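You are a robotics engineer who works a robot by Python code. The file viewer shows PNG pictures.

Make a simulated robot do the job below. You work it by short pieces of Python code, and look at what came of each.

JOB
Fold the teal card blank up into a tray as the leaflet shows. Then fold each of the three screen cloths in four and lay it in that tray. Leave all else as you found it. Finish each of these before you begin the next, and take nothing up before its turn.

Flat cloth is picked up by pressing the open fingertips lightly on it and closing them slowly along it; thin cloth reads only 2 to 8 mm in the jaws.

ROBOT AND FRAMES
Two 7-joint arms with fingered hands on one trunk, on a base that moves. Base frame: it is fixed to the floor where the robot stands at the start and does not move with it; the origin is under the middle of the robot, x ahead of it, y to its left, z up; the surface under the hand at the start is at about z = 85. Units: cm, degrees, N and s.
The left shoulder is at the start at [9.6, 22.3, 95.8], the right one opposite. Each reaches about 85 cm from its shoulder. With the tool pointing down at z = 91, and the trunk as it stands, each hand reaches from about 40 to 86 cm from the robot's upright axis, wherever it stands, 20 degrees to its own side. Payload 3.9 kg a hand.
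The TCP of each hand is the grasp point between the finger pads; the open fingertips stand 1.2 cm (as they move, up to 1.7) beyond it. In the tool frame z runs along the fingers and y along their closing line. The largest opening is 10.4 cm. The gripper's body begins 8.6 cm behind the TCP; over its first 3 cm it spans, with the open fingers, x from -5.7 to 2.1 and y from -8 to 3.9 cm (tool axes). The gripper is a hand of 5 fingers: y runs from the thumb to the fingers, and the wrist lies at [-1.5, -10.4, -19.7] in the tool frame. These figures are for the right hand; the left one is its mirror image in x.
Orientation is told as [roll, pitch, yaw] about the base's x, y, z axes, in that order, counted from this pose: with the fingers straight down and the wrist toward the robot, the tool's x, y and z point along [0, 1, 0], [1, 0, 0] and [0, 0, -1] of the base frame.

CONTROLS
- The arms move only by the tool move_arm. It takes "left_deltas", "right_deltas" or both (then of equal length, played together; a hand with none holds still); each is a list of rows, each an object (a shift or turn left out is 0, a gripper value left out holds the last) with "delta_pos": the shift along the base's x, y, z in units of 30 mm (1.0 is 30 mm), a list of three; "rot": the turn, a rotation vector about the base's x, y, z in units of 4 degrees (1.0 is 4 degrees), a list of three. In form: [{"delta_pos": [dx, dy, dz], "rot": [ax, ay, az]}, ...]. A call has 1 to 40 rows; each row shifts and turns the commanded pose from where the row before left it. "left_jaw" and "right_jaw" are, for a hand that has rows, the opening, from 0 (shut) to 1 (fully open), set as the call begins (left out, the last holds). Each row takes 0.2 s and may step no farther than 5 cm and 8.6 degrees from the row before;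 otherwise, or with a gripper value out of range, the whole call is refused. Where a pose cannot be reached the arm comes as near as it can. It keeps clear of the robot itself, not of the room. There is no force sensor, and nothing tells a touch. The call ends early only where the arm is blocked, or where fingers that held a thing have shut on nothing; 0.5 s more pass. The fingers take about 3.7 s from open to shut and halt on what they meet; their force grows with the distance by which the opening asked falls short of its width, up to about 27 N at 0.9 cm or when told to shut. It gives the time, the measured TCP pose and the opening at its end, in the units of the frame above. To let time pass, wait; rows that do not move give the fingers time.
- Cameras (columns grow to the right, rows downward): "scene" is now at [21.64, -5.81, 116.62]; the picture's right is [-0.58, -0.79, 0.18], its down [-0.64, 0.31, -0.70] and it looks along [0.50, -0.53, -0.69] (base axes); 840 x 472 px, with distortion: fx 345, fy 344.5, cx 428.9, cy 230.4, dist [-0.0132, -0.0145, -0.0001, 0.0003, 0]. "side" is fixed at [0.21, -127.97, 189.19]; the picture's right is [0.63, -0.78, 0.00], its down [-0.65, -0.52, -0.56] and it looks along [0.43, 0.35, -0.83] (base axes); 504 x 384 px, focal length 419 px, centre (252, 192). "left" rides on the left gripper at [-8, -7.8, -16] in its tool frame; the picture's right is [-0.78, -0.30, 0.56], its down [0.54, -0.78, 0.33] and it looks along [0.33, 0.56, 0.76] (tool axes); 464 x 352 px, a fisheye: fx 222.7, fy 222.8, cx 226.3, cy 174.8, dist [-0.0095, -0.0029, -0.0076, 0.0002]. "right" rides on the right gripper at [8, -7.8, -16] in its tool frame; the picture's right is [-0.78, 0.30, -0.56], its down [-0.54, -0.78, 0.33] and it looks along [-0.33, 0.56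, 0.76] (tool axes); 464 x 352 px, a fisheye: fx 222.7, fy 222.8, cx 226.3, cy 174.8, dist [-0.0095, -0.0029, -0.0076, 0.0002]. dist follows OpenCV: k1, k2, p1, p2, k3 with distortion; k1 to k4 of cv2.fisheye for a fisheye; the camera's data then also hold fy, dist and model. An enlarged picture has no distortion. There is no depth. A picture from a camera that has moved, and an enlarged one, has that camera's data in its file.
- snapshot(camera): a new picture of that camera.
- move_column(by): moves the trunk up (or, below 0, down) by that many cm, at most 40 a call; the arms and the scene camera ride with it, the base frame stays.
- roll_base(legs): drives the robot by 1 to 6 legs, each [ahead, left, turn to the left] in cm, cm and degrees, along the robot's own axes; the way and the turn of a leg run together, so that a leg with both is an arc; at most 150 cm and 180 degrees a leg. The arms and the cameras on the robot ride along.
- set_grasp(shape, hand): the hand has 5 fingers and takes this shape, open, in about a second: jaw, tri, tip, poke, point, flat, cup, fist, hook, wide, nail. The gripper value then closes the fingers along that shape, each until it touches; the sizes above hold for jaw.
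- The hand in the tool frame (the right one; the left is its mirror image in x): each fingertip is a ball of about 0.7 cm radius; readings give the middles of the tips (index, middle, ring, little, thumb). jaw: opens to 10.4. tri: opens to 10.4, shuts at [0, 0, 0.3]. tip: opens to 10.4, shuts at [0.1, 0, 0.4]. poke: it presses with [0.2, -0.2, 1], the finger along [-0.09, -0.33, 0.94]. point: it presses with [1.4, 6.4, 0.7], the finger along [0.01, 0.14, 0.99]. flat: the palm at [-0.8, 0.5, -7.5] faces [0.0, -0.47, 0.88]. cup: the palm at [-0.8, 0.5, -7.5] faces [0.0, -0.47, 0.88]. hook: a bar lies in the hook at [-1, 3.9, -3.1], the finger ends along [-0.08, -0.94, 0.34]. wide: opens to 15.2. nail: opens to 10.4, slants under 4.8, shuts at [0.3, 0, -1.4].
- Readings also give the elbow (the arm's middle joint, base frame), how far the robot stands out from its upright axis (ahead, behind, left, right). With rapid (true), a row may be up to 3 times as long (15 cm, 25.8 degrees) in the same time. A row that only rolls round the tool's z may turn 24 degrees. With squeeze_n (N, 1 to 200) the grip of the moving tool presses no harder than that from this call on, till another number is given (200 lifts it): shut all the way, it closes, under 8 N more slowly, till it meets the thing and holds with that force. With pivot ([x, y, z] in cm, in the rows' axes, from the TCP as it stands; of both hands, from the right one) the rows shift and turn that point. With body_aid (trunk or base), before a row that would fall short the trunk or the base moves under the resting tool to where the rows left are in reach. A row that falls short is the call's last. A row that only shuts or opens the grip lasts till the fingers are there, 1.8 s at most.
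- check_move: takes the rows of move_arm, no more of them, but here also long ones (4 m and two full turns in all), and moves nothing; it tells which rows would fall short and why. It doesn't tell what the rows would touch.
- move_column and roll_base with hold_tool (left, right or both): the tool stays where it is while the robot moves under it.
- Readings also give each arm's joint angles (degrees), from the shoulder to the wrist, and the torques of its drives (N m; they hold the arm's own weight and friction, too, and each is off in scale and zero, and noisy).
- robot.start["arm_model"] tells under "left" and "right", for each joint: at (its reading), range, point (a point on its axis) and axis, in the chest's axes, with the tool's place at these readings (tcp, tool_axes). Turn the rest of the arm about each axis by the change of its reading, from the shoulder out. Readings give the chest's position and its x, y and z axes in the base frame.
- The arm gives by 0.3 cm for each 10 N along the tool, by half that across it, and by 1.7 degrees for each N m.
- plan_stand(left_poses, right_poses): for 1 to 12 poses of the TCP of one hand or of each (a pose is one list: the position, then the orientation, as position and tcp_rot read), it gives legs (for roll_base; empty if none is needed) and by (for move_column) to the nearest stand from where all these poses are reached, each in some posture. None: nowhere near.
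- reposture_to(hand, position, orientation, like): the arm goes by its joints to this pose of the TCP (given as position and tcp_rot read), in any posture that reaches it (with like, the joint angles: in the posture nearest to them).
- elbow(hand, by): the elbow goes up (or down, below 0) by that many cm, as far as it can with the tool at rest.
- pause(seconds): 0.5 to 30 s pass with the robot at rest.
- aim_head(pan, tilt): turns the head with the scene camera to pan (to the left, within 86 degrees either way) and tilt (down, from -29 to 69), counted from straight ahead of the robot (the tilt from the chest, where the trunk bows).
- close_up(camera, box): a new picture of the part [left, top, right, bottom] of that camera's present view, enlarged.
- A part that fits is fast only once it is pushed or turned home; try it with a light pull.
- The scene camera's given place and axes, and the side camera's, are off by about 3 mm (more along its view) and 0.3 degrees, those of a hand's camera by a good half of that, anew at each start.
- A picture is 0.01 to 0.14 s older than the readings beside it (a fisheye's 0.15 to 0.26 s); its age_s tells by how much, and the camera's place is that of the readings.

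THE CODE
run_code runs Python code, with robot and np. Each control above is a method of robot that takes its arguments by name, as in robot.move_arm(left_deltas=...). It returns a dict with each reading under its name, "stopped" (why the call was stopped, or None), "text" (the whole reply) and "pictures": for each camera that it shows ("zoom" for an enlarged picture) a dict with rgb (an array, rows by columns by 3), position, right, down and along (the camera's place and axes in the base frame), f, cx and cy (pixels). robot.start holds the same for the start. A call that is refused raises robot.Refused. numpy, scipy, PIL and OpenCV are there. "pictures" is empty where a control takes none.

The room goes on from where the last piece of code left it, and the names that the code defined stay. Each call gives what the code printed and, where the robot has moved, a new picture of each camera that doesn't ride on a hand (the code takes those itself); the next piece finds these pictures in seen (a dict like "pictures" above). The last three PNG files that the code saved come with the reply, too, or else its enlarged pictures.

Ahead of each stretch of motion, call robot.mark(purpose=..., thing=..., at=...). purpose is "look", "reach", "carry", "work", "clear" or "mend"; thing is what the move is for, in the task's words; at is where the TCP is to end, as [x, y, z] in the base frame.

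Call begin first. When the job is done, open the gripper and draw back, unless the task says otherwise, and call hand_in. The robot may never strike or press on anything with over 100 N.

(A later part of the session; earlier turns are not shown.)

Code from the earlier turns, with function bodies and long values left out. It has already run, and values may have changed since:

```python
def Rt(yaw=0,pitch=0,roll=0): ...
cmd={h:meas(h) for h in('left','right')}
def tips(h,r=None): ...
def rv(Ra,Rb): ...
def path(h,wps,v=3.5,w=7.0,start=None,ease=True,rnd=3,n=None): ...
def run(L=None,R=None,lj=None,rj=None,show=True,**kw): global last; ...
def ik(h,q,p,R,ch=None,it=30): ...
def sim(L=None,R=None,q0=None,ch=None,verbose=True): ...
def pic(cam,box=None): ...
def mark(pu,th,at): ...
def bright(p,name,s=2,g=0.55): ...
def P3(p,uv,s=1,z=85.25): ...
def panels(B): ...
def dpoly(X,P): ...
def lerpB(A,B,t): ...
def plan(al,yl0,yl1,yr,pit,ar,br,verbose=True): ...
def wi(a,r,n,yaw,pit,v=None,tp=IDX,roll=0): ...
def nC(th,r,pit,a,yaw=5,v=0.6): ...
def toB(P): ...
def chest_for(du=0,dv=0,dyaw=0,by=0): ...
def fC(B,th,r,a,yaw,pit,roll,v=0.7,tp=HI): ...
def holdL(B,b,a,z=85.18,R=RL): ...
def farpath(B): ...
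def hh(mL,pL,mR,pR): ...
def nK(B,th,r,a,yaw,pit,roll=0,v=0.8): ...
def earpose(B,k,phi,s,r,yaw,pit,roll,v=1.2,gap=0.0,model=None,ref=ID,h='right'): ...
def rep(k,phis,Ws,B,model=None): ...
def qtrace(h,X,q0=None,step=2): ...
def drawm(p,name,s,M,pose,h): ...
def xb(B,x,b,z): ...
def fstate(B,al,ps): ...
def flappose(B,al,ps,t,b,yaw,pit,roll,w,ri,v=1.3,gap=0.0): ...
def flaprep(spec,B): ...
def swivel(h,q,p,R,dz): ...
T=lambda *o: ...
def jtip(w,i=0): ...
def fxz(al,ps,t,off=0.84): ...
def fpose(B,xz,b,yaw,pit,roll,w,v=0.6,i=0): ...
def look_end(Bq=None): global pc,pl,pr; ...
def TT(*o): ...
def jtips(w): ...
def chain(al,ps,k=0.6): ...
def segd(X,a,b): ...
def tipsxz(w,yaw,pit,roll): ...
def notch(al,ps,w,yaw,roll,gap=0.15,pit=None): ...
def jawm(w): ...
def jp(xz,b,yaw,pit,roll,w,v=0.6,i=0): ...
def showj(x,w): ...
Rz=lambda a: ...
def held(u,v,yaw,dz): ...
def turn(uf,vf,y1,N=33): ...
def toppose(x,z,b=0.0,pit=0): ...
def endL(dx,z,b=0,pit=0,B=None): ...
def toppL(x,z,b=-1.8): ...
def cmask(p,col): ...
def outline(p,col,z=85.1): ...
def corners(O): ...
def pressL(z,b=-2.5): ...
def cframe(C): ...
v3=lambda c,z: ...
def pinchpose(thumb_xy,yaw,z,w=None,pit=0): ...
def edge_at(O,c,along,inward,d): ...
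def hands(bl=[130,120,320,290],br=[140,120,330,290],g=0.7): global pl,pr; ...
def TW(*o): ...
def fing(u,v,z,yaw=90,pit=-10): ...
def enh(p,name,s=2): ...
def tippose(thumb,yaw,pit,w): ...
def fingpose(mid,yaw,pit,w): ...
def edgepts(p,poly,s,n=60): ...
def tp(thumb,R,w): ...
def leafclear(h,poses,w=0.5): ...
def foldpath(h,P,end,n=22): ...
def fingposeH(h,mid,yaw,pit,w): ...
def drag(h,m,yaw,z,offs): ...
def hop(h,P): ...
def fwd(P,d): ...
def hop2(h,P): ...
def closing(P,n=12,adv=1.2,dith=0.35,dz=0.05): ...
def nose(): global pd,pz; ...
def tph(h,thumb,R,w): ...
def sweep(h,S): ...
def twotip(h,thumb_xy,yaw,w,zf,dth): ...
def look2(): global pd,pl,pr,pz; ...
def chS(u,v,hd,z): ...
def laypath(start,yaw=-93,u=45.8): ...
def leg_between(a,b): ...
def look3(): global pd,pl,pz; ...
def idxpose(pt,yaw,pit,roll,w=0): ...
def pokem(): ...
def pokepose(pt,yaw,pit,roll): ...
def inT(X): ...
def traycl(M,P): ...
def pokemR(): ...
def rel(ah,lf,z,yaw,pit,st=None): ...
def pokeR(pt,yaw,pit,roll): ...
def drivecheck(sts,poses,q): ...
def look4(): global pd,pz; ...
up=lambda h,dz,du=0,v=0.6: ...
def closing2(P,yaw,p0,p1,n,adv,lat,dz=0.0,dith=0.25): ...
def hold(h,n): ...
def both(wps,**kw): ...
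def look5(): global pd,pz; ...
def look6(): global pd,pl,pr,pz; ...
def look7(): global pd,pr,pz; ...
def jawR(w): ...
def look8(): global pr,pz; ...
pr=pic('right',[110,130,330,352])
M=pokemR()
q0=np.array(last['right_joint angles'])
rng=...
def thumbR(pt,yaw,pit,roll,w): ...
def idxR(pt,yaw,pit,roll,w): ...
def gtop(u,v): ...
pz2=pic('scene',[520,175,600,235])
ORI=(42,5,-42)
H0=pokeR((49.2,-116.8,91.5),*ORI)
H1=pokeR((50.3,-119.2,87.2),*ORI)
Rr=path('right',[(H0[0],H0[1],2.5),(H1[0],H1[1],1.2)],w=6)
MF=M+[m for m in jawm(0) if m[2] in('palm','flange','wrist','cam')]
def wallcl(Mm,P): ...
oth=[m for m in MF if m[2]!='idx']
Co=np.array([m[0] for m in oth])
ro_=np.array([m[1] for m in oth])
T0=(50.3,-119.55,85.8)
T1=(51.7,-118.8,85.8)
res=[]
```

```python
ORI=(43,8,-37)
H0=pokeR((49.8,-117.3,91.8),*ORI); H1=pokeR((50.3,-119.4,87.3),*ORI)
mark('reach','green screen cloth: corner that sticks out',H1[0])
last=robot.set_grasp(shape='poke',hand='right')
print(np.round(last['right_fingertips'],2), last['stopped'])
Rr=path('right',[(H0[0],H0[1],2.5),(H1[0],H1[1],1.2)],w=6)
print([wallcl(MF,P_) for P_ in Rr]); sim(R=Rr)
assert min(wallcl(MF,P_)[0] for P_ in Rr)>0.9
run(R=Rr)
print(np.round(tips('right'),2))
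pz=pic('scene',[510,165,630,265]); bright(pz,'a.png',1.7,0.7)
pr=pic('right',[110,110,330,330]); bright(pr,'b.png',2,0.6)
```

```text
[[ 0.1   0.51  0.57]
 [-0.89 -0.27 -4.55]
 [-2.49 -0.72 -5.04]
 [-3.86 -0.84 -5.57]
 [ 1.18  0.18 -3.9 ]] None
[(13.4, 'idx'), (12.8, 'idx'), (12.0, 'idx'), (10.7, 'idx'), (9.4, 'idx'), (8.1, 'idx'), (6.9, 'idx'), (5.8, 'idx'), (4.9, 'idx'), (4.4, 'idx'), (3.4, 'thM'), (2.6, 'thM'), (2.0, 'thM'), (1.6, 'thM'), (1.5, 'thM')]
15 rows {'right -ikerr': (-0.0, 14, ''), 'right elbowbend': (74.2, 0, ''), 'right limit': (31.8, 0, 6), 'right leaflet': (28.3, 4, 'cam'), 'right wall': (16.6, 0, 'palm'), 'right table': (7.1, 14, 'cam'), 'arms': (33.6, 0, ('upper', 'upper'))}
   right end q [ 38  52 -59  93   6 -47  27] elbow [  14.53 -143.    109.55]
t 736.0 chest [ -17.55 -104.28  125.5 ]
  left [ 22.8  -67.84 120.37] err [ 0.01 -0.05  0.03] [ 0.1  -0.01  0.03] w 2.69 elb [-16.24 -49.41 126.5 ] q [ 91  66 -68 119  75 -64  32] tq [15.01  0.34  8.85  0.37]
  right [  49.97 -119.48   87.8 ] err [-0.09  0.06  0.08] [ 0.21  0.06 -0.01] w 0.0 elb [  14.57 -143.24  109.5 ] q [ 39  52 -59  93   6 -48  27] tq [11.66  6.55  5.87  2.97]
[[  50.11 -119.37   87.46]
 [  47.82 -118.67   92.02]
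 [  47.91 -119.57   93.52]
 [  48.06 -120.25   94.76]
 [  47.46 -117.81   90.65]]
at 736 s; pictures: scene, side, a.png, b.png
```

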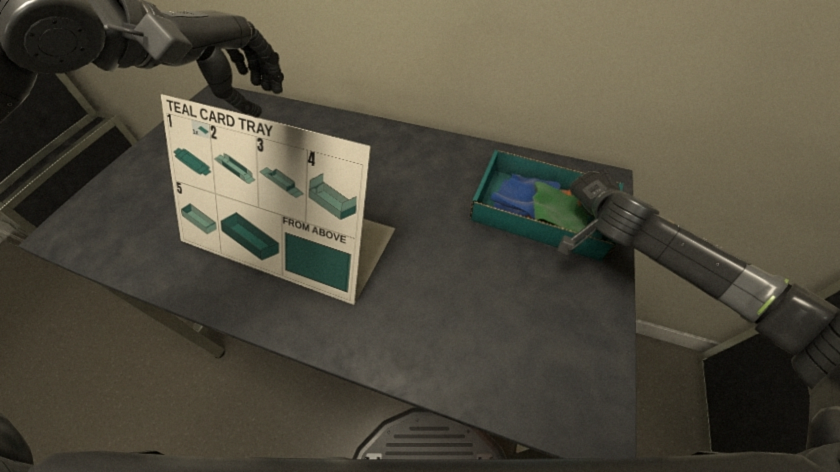

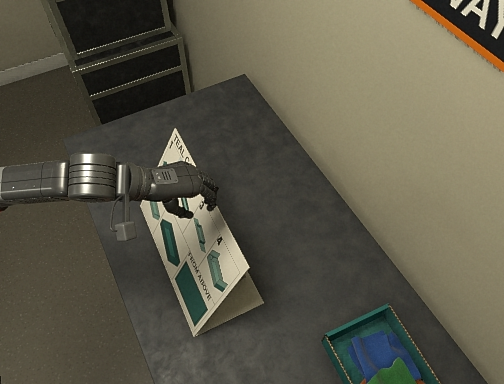

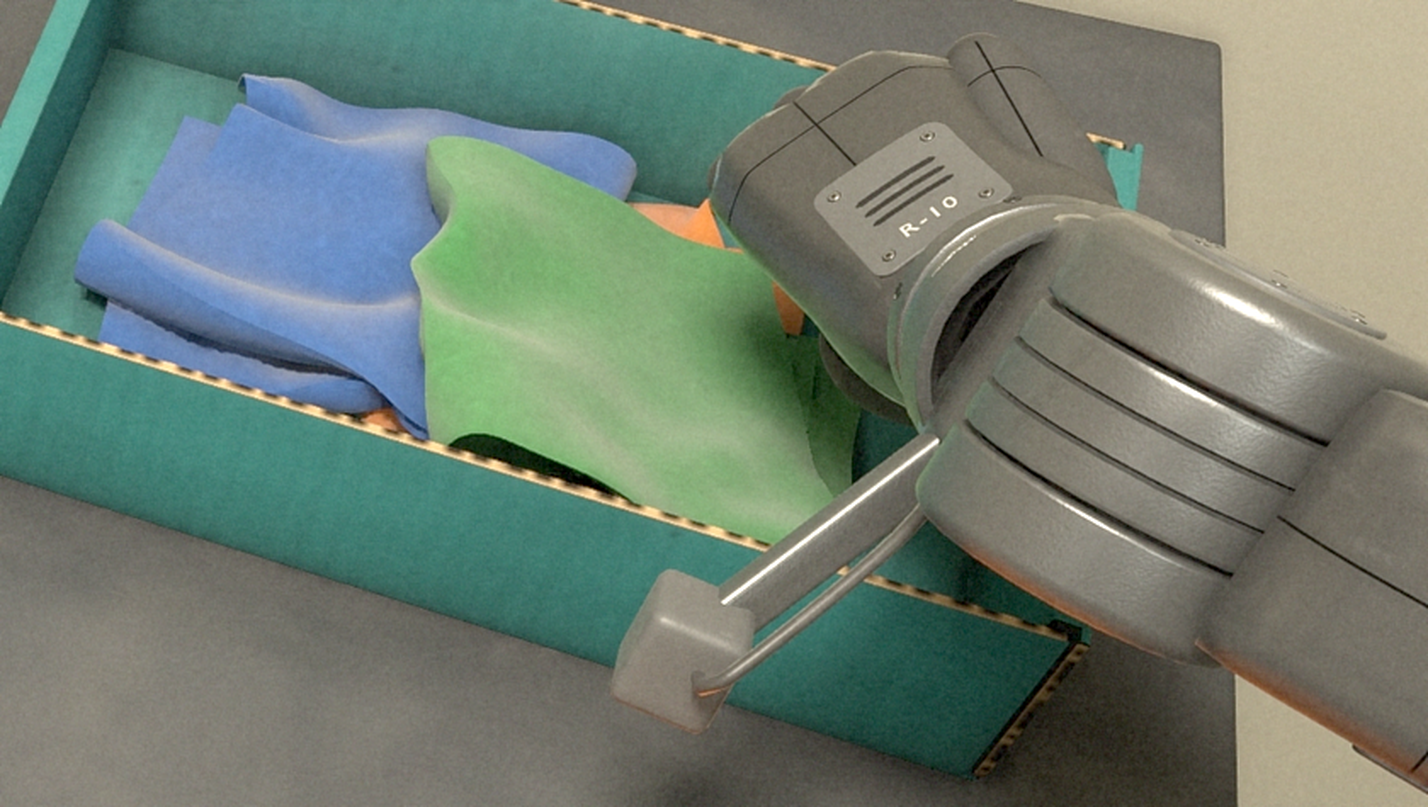

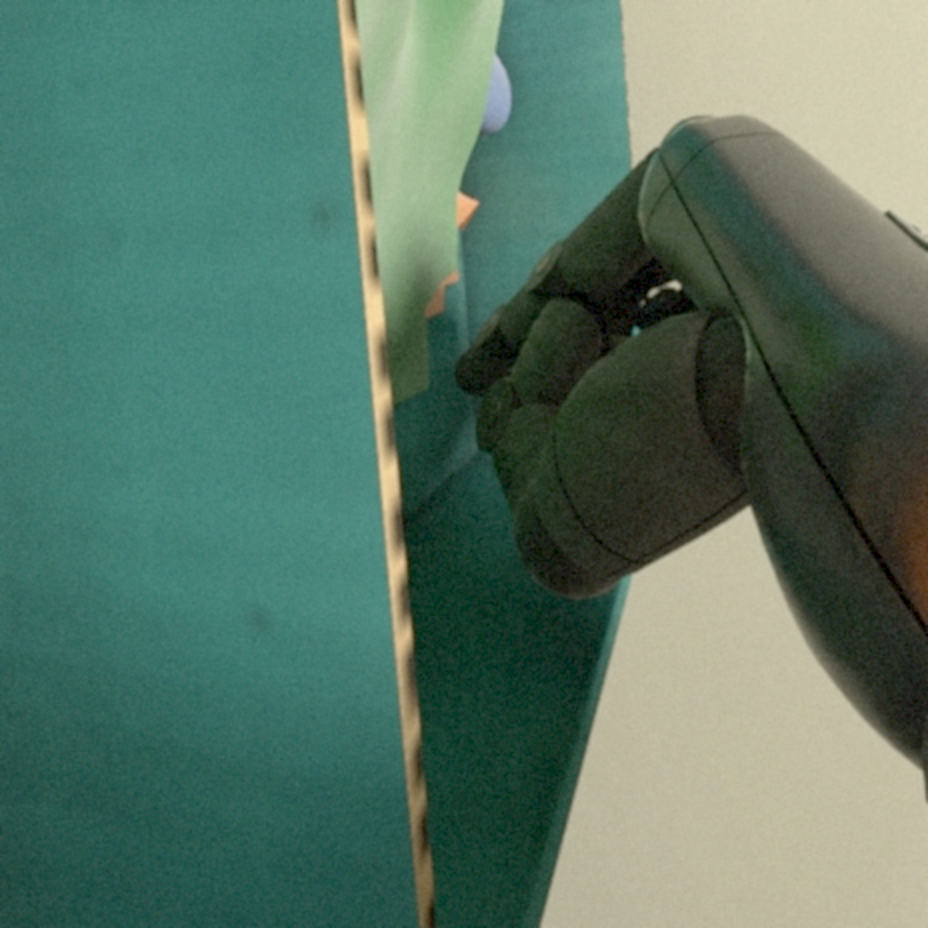

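```python
A0=pokeR((50.4,-119.55,85.65),*ORI); A1=pokeR((51.9,-118.75,85.65),43,11,-39)
print(np.round(A1[0]+A1[1]@np.array([8,-7.8,-16]),1), wallcl([m for m in MF if m[2] in('cam','brk')],A1), wallcl(MF,A0), wallcl(MF,A1))
mark('work','green screen cloth: even its corner',A1[0])
Rr=path('right',[(A0[0],A0[1],0.6),(A1[0],A1[1],0.4)],w=3,rnd=1)
Rr=path('right',[(A0[0],A0[1],0.6)],rnd=2); Rr+=path('right',[(A1[0],A1[1],0.45)],start=Rr[-1],rnd=2)
run(R=Rr)
print(np.round(tips('right'),2)[0])
pz=pic('scene',[510,165,630,265]); bright(pz,'a.png',1.7,0.7)
pr=pic('right',[160,150,260,250]); bright(pr,'b.png',2,0.5)
```

```text
[  33.9 -113.2   91.8] (1.6, 'brk') (1.3, 'thM') (1.1, 'curl')
t 738.3 chest [ -17.6  -104.26  125.5 ]
  left [ 22.76 -67.84 120.38] err [-0.03 -0.05  0.04] [ 0.1  -0.01  0.03] w 2.69 elb [-16.24 -49.41 126.5 ] q [ 91  66 -68 119  75 -64  32] tq [14.9   0.82  9.29  0.46]
  right [  51.53 -118.9    86.24] err [-0.11 -0.    0.18] [0.   0.14 0.18] w 0.0 elb [  14.48 -141.75  107.8 ] q [ 37  49 -58  88  -2 -44  31] tq [11.2   5.33  4.96  2.55]
[  51.99 -118.6    85.89]
at 738 s; pictures: scene, side, a.png, b.png
```

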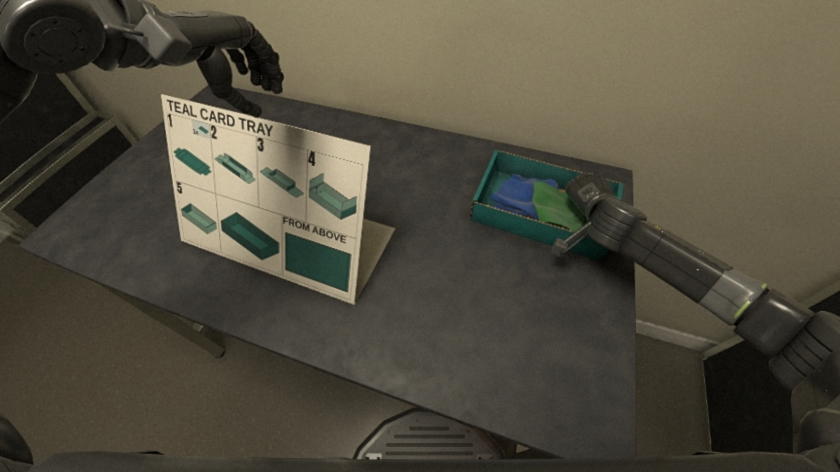

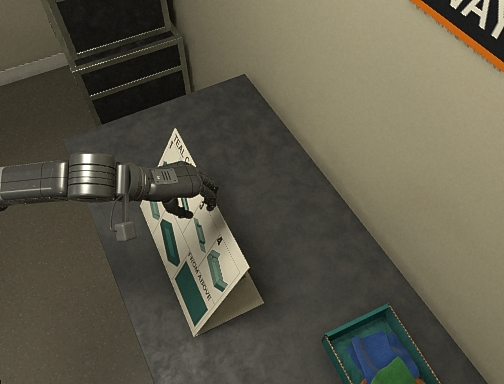

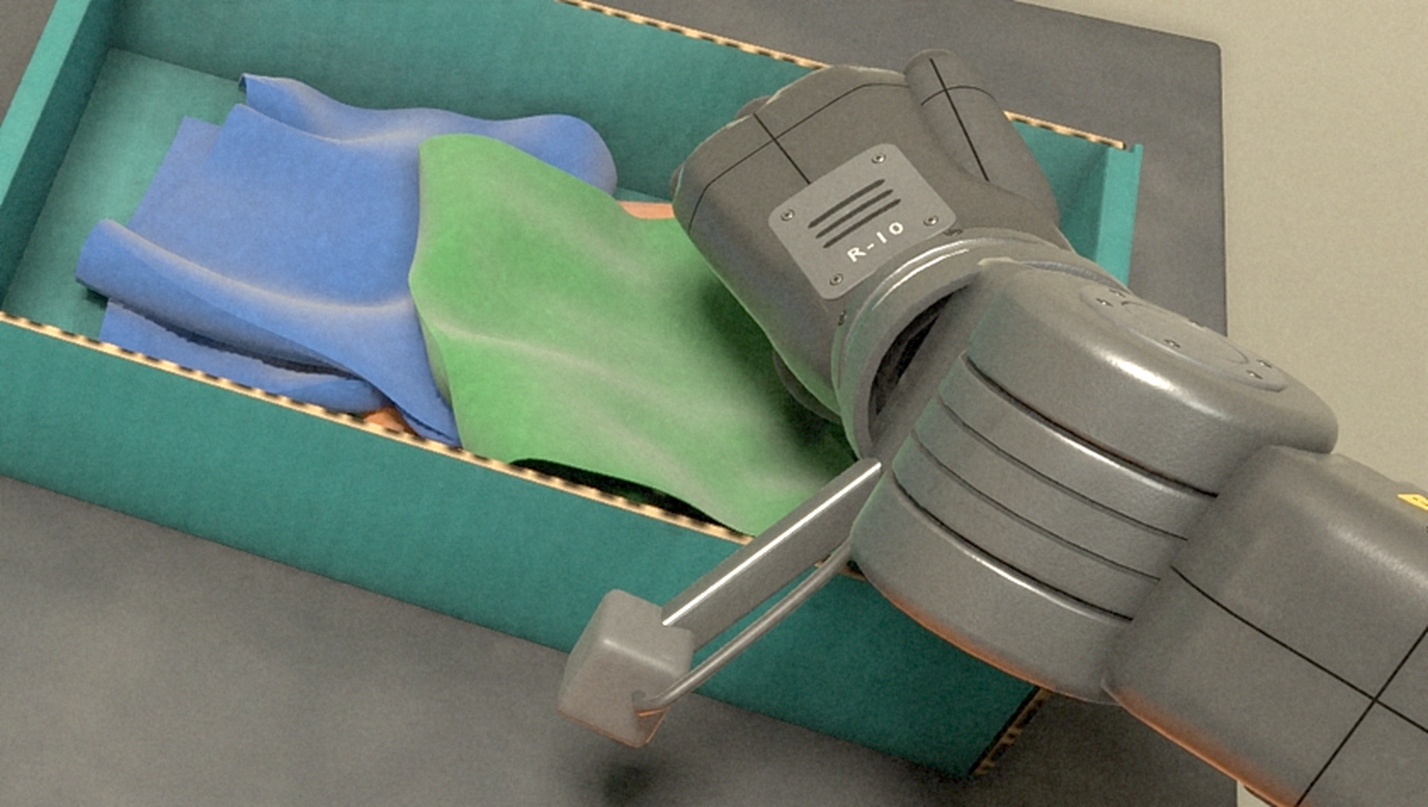

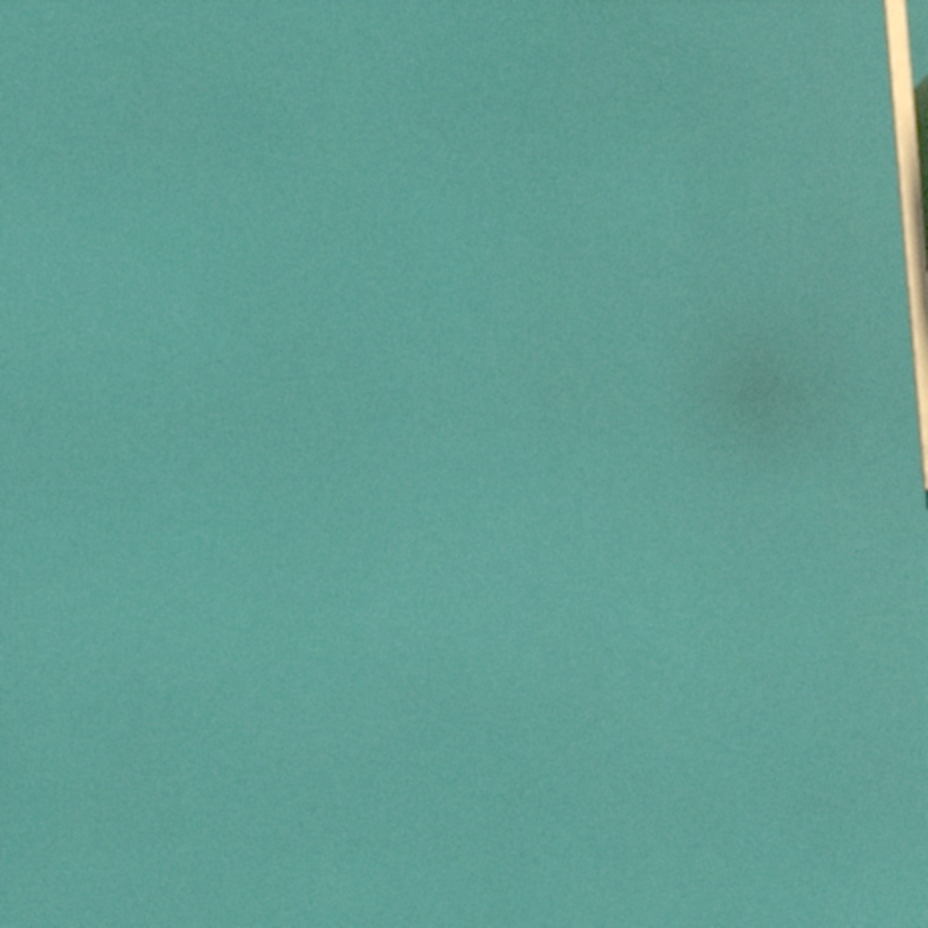

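```python
U1=pokeR((51.8,-118.7,88.2),43,10,-38); U2=pokeR((50.8,-118.7,93.5),43,6,-30); U3=(np.array([46,-120,104.]),Rt(43,-8,0))
Rr=path('right',[(U1[0],U1[1],1.0),(U2[0],U2[1],2.2),(U3[0],U3[1],3.0)],w=7)
print([wallcl(MF,P_)[0] for P_ in Rr]); sim(R=Rr)
mark('clear','draw back from the green screen cloth',U3[0])
run(R=Rr)
pz=pic('scene',[490,160,610,245]); bright(pz,'a.png',2,0.7)
pr=pic('right',[110,80,330,300]); bright(pr,'b.png',2,0.6)
```

```text
[1.1, 1.1, 1.7, 2.3, 2.9, 3.8, 5.2, 6.5, 8.2, 10.0, 11.2, 11.9]
12 rows {'right -ikerr': (-0.0, 11, ''), 'right elbowbend': (87.3, 11, ''), 'right limit': (41.1, 11, 6), 'right leaflet': (30.6, 1, 'cam'), 'right wall': (17.1, 11, 'palm'), 'right table': (4.7, 0, 'cam'), 'arms': (33.6, 0, ('upper', 'upper'))}
   right end q [ 64  59 -53  87  77 -74  -2] elbow [  17.94 -144.33  118.72]
t 741.1 chest [ -17.52 -104.3   125.54]
  left [ 22.83 -67.86 120.36] err [ 0.04 -0.07  0.02] [ 0.1  -0.01  0.03] w 2.69 elb [-16.24 -49.41 126.6 ] q [ 91  66 -68 119  75 -64  32] tq [14.52 -0.07  8.72  0.42]
  right [  45.94 -119.95  104.14] err [-0.06  0.05  0.14] [-0.   -0.    0.26] w 0.0 elb [  18.03 -144.47  118.4 ] q [ 63  59 -52  88  76 -75  -2] tq [13.82  3.95  6.26  1.32]
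at 741 s; pictures: scene, side, a.png, b.png
```

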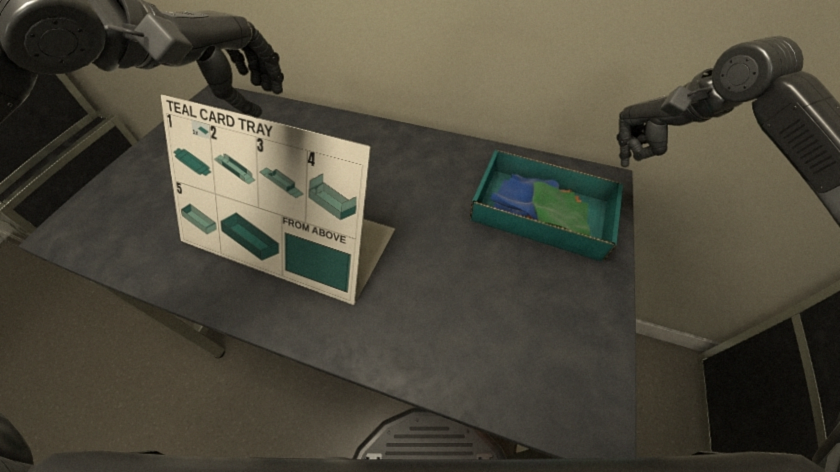

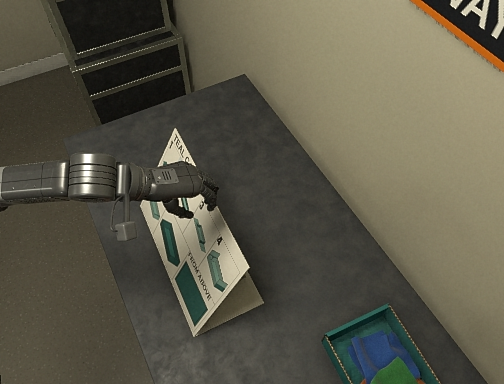

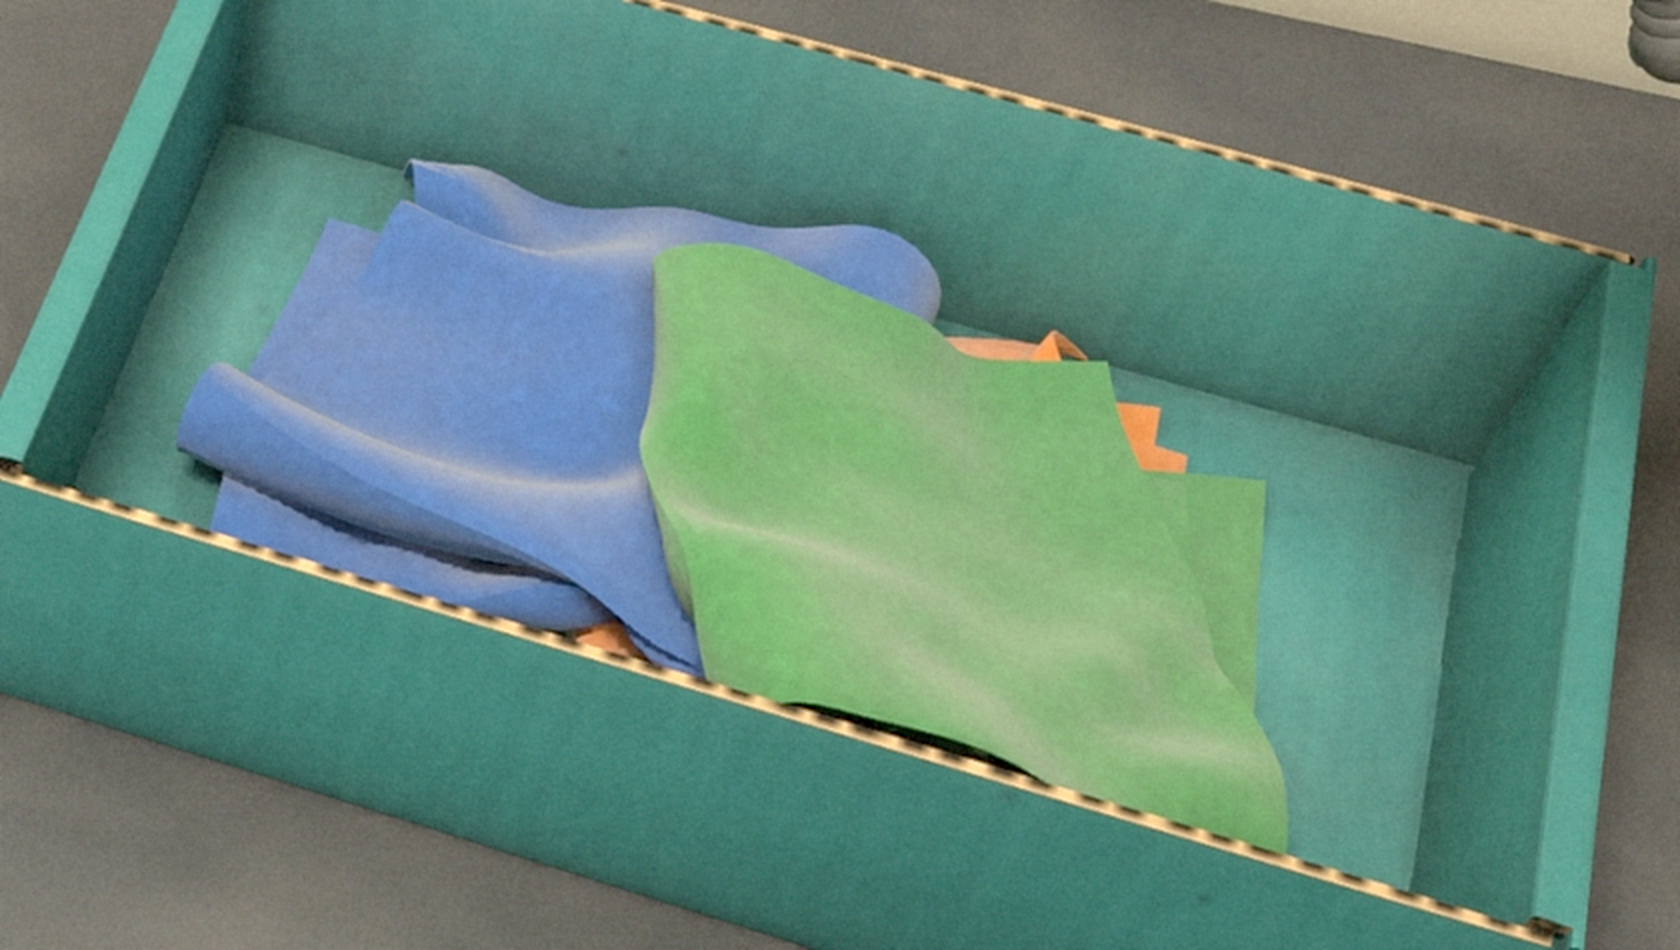

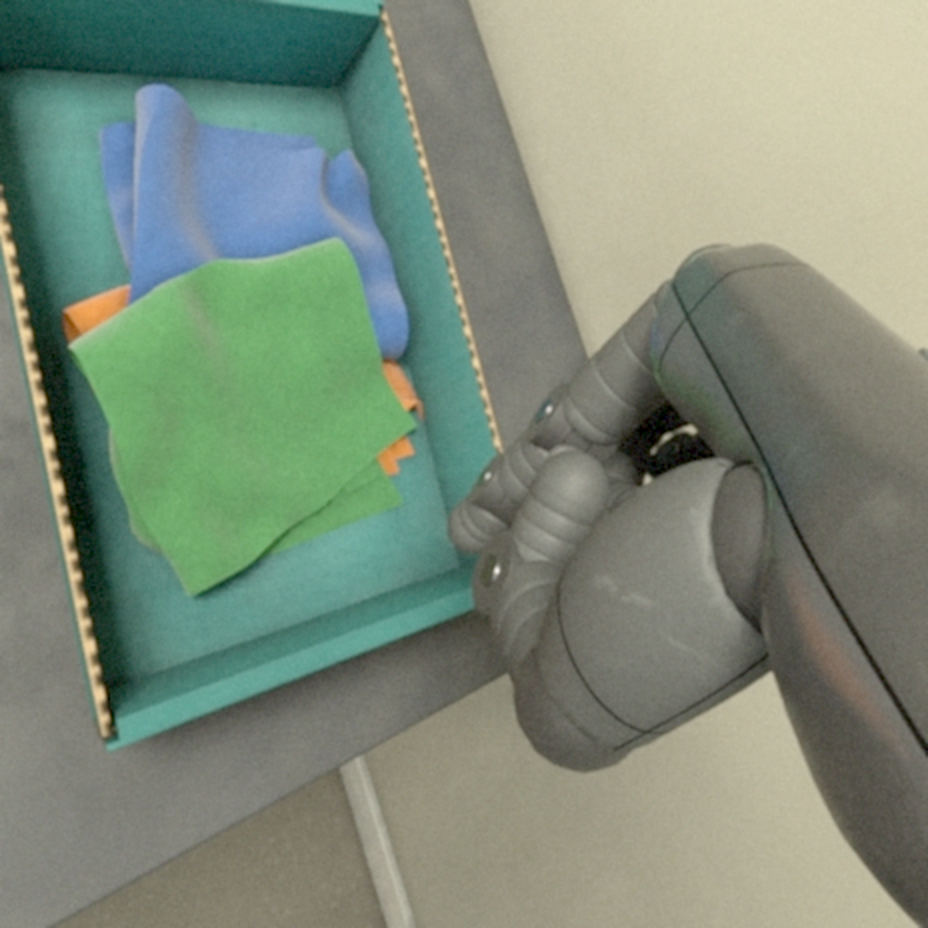

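```python
pz3=pic('scene',[560,185,600,215]); bright(pz3,'c.png',1.5,0.7)
pr3=pic('right',[180,165,225,215]); bright(pr3,'d.png',2,0.7)
for nm,a,b in (('low corner',(1265,480),(401,502)),('top corner',(1107,362),(416,427)),('fold far end',(670,252),(336,238)),('fold near end',(790,704),(71,345)),('orange1',(1187,455),(393,474)),('orange2',(1160,406),(413,453))):
    print(nm,TW((pz,a,2),(pr,b,2)))
print('mid corner',np.round(P3(pz,(1187,475),2,85.6),2),'nose tails',np.round(P3(pr,(192,596),2,86),1),np.round(P3(pr,(142,542),2,85.7),1))
```

```text
low corner (array([  51.84, -119.31,   86.21]), array([0.04, 0.04]))
top corner (array([  53.74, -115.9 ,   86.58]), array([0.09, 0.09]))
fold far end (array([  51.37, -106.45,   89.17]), array([0., 0.]))
fold near end (array([  39.21, -109.92,   90.65]), array([0.19, 0.19]))
orange1 (array([  51.88, -117.79,   86.3 ]), array([0.12, 0.12]))
orange2 (array([  53.35, -117.15,   86.1 ]), array([0.06, 0.06]))
mid corner [  52.1  -117.91   85.6 ] nose tails [  41.5 -120.2   86. ] [  40.3 -117.3   85.7]
at 741 s; pictures: c.png, d.png
```

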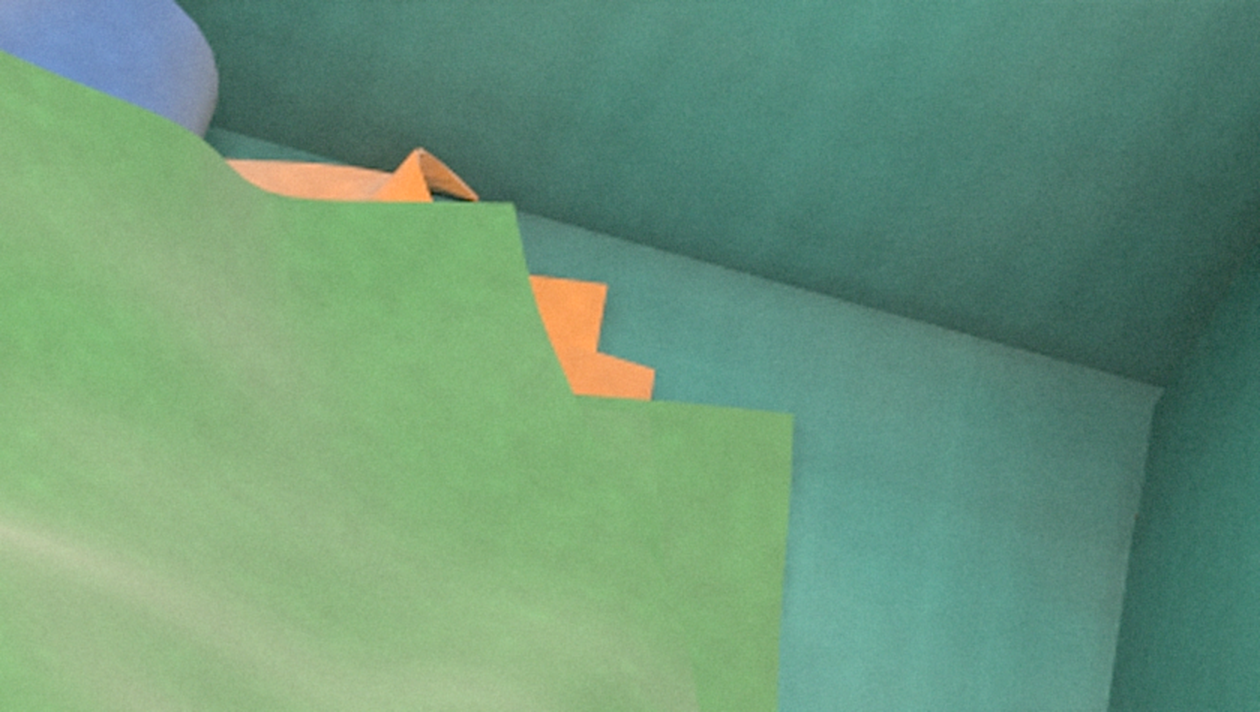

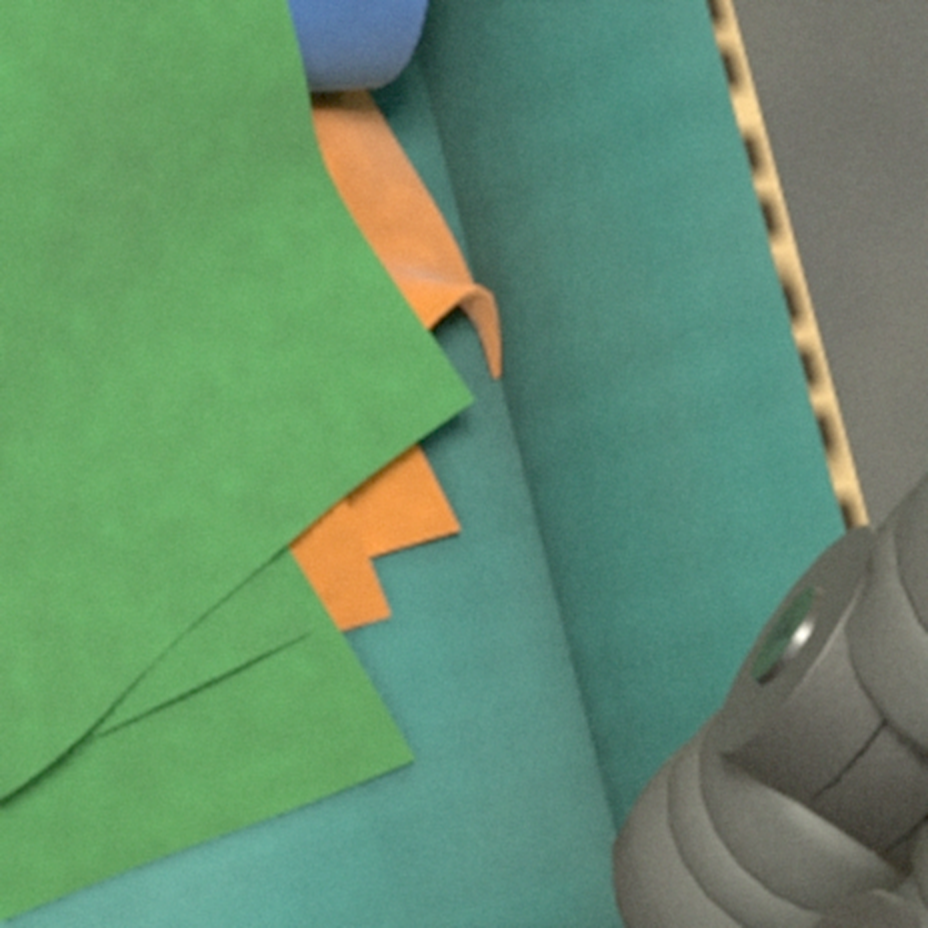

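```python
from scipy.interpolate import interp1d
Es=[(700,243),(760,253),(820,280),(880,303),(925,322),(960,350),(1000,362),(1107,362)]
Er=[(340,241),(353,258),(362,285),(371,318),(380,350),(386,375),(397,398),(416,427)]
fr=interp1d(np.arange(len(Er)),np.array(Er,float),axis=0)
for a in Es:
    best=min(((TW((pz,a,2),(pr,tuple(fr(t)),2)),t) for t in np.linspace(0,len(Er)-1,141)),key=lambda x:x[0][1].sum())
    print(a,best[0][0]+np.array([0.6,0,-0.75]),best[0][1],round(best[1],1))
S0=(50.9,-108.8,88.1); S1=(50.6,-111.4,87.7); res=[]
for yaw in range(-15,61,15):
    for pitch in range(-15,21,5):
        for roll in range(-30,21,10):
            c=[];g=[]
            for tip in (S0,S1):
                P_=pokeR(tip,yaw,pitch,roll); c.append(wallcl(MF,P_)); X=Co@P_[1].T+P_[0]; g.append(min(x[2]-r-gtop(x[0],x[1]) for x,r in zip(X,ro_)))
            if min(c)[0]>1.3 and min(g)>1.2: res.append((round(float(np.linalg.norm(rv(cmd['right'][1],P_[1])))),yaw,pitch,roll,c,np.round(g,1).tolist()))
res.sort(key=lambda r:r[0])
for r in res[:15]: print(r)
```

```text
(700, 243) [  52.05 -106.97   88.77] [0. 0.] 0.2
(760, 253) [  52.52 -108.21   88.42] [0.01 0.01] 1.5
(820, 280) [  52.81 -109.56   87.79] [0.01 0.01] 2.5
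(880, 303) [  52.89 -110.85   87.48] [0.01 0.01] 3.3
(925, 322) [  53.09 -111.89   87.03] [0.01 0.01] 4.0
(960, 350) [  53.4  -112.81   86.2 ] [0. 0.] 4.8
(1000, 362) [  53.6  -113.68   85.93] [0.01 0.01] 5.5
(1107, 362) [  54.03 -115.75   86.19] [0. 0.] 6.8
(63, -15, -5, 20, [(1.4, 'curl'), (1.5, 'curlP')], [1.3, 1.7])
at 741 s; pictures: none, as the robot has not moved
```

```python
def gtop(u,v):
    if v<-120.3 or u>54: return 85.3
    return np.interp(v,[-120,-118.5,-115,-112,-109.5,-107,-105,-103],[85.5,85.8,86.4,87.4,88.2,88.9,88.3,87.5])+np.clip((47-u)*0.28,0,1.9)
S0=(50.2,-108.4,88.2); S1=(49.9,-111.0,87.6); res=[]
for yaw in range(-15,106,15):
    for pitch in range(-25,21,5):
        for roll in range(-30,21,5):
            c=[];g=[]
            for tip in (S0,S1):
                P_=pokeR(tip,yaw,pitch,roll); c.append(wallcl(MF,P_)); X=Co@P_[1].T+P_[0]; g.append(min(x[2]-r-gtop(x[0],x[1]) for x,r in zip(X,ro_)))
            if min(c)[0]>1.1 and min(g)>1.0: res.append((round(float(np.linalg.norm(rv(cmd['right'][1],P_[1])))),yaw,pitch,roll,c,np.round(g,1).tolist()))
res.sort(key=lambda r:r[0])
for r in res[:25]: print(r)
```

```text
(17, 45, 0, -15, [(1.6, 'curl'), (1.5, 'curl')], [1.3, 1.5])
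(17, 45, 5, -10, [(1.6, 'curl'), (1.4, 'curl')], [1.4, 1.6])
(18, 30, 0, -10, [(1.3, 'curl'), (1.2, 'curl')], [1.4, 1.5])
(19, 30, 5, -5, [(1.3, 'curl'), (1.2, 'curl')], [1.4, 1.6])
(19, 45, 10, -5, [(1.5, 'curl'), (1.2, 'curl')], [1.4, 1.6])
(20, 45, 5, -15, [(1.9, 'curl'), (1.8, 'curl')], [1.2, 1.4])
(21, 30, 0, -15, [(1.5, 'curl'), (1.4, 'curl')], [1.2, 1.3])
(21, 30, 5, -10, [(1.7, 'curl'), (1.5, 'curl')], [1.2, 1.4])
(21, 45, -5, -20, [(1.6, 'curl'), (1.5, 'curl')], [1.2, 1.4])
(21, 45, 10, -10, [(1.9, 'curl'), (1.7, 'curl')], [1.3, 1.5])
(22, 45, 0, -20, [(1.9, 'curlP'), (1.8, 'curl')], [1.1, 1.3])
(23, 30, -5, -20, [(1.4, 'curl'), (1.3, 'curl')], [1.1, 1.2])
(23, 30, 5, -15, [(1.9, 'curl'), (1.8, 'curl')], [1.0, 1.2])
(23, 30, 10, -5, [(1.7, 'curl'), (1.6, 'curlP')], [1.2, 1.4])
(23, 45, 10, -15, [(2.3, 'curl'), (2.1, 'curl')], [1.1, 1.3])
(24, 30, 10, -10, [(2.0, 'curl'), (1.9, 'curl')], [1.1, 1.3])
(24, 45, 5, -20, [(2.3, 'curl'), (2.2, 'curl')], [1.0, 1.2])
(24, 45, 15, -5, [(1.9, 'curl'), (1.5, 'curl')], [1.3, 1.5])
(24, 60, -5, -15, [(1.6, 'curl'), (1.2, 'curl')], [1.6, 1.7])
(24, 60, 5, -10, [(1.7, 'curl'), (1.4, 'curl')], [1.6, 1.8])
(25, 45, -10, -25, [(1.5, 'curl'), (1.5, 'curl')], [1.1, 1.1])
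(25, 45, -5, -25, [(1.9, 'curl'), (1.8, 'curl')], [1.0, 1.2])
(25, 45, 15, -10, [(2.2, 'curl'), (2.1, 'curl')], [1.1, 1.3])
(25, 60, 0, -15, [(1.8, 'curl'), (1.6, 'curl')], [1.5, 1.7])
(26, 30, 15, 0, [(1.8, 'curl'), (1.5, 'curl')], [1.2, 1.4])
at 741 s; pictures: none, as the robot has not moved
```

```python
OR2=(50,5,-12)
B0=pokeR((49.6,-109.5,93.5),*OR2); B1=pokeR((50.2,-108.3,90.0),*OR2); B2=pokeR((50.2,-108.4,88.2),*OR2)
Rr=path('right',[(B0[0],B0[1],2.8),(B1[0],B1[1],1.6),(B2[0],B2[1],0.8)],w=6)
print([wallcl(MF,P_)[0] for P_ in Rr]); sim(R=Rr)
assert min(wallcl(MF,P_)[0] for P_ in Rr)>1.0
mark('reach','green screen cloth: top layer',B2[0])
run(R=Rr)
print(np.round(tips('right'),2)[0])
pz=pic('scene',[490,160,610,245]); bright(pz,'a.png',2,0.7)
pr=pic('right',[140,110,300,290]); bright(pr,'b.png',2,0.6)
```

```text
[11.5, 10.8, 10.4, 8.9, 7.3, 6.0, 5.1, 4.1, 3.0, 2.3, 1.9, 1.8]
12 rows {'right -ikerr': (-0.0, 11, ''), 'right elbowbend': (79.1, 11, ''), 'right limit': (42.1, 0, 6), 'right leaflet': (27.3, 11, 'cam'), 'right wall': (15.7, 9, 'palm'), 'right table': (10.4, 11, 'palm'), 'arms': (33.6, 0, ('upper', 'upper'))}
   right end q [ 50  43 -59  79  50 -44   0] elbow [  18.92 -137.49  110.3 ]
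t 743.8 chest [ -17.51 -104.23  125.45]
  left [ 22.81 -67.8  120.36] err [ 0.02 -0.01  0.02] [ 0.1  -0.01  0.03] w 2.69 elb [-16.24 -49.41 126.5 ] q [ 91  66 -68 119  75 -64  32] tq [14.17  0.17  9.22 -0.45]
  right [  50.09 -108.68   88.65] err [-0.06 -0.    0.03] [-0.14 -0.01 -0.25] w 0.0 elb [  18.98 -137.77  110.4 ] q [ 51  43 -60  80  50 -44   1] tq [14.76  3.76  5.97  2.84]
[  49.9  -108.6    88.33]
at 744 s; pictures: scene, side, a.png, b.png
```

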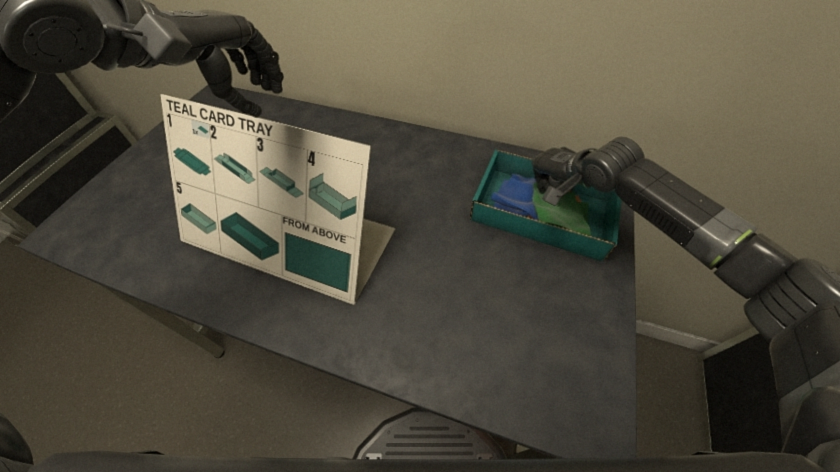

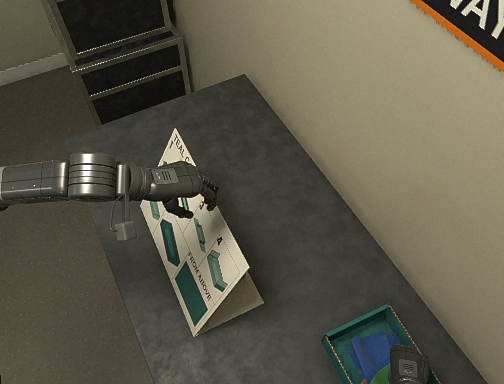

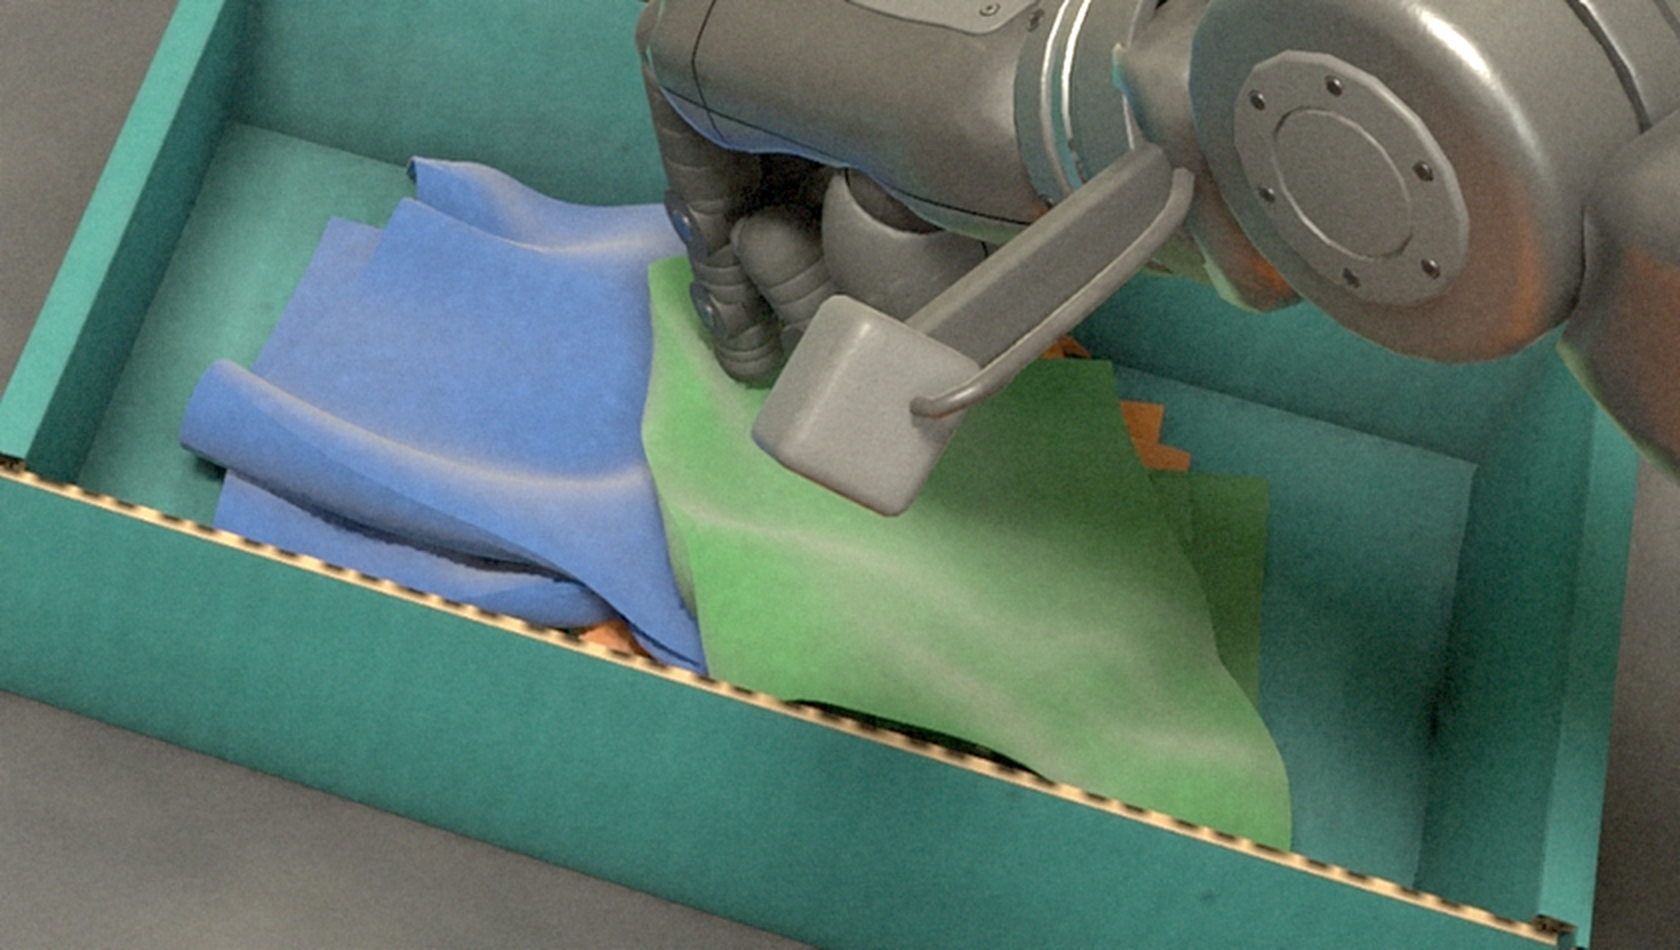

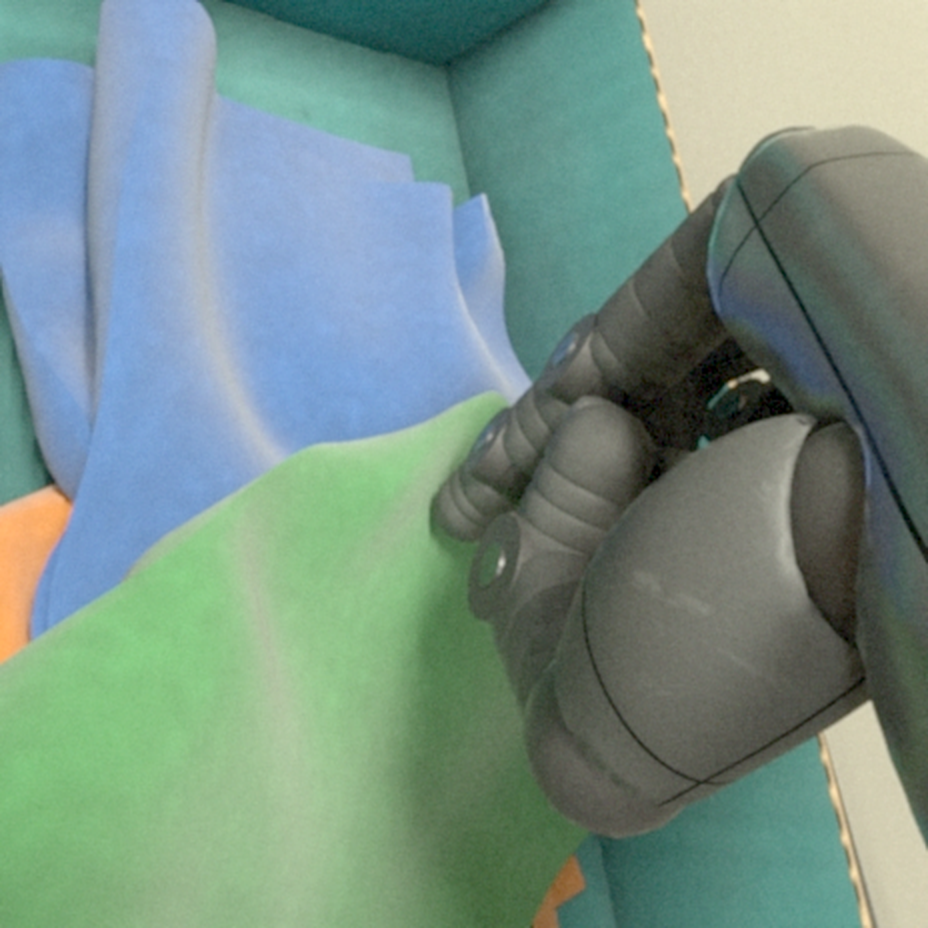

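```python
B3=pokeR((50.2,-108.7,87.75),*OR2); B4=pokeR((49.9,-110.6,87.35),*OR2)
Rr=path('right',[(B3[0],B3[1],0.5),(B4[0],B4[1],0.5)],w=6,rnd=2)
print([wallcl(MF,P_)[0] for P_ in Rr])
mark('work','green screen cloth: smooth the top layer',B4[0])
run(R=Rr)
print(np.round(tips('right'),2)[0])
pz=pic('scene',[490,160,610,245]); bright(pz,'a.png',2,0.7)
pr=pic('right',[140,130,300,352]); bright(pr,'b.png',2,0.6)
```

```text
[1.7, 1.6, 1.5, 1.5, 1.4, 1.4, 1.4]
t 745.6 chest [ -17.52 -104.24  125.45]
  left [ 22.84 -67.81 120.35] err [ 0.04 -0.03  0.01] [ 0.1  -0.01  0.03] w 2.69 elb [-16.24 -49.41 126.5 ] q [ 91  66 -68 119  75 -64  32] tq [14.46  0.38  8.75  0.18]
  right [  49.76 -110.81   87.82] err [-0.09  0.07  0.05] [-0.08  0.06 -0.24] w 0.0 elb [  18.22 -139.29  110.4 ] q [ 49  46 -60  81  51 -42   0] tq [14.09  5.22  6.03  3.09]
[  49.57 -110.73   87.51]
at 746 s; pictures: scene, side, a.png, b.png
```

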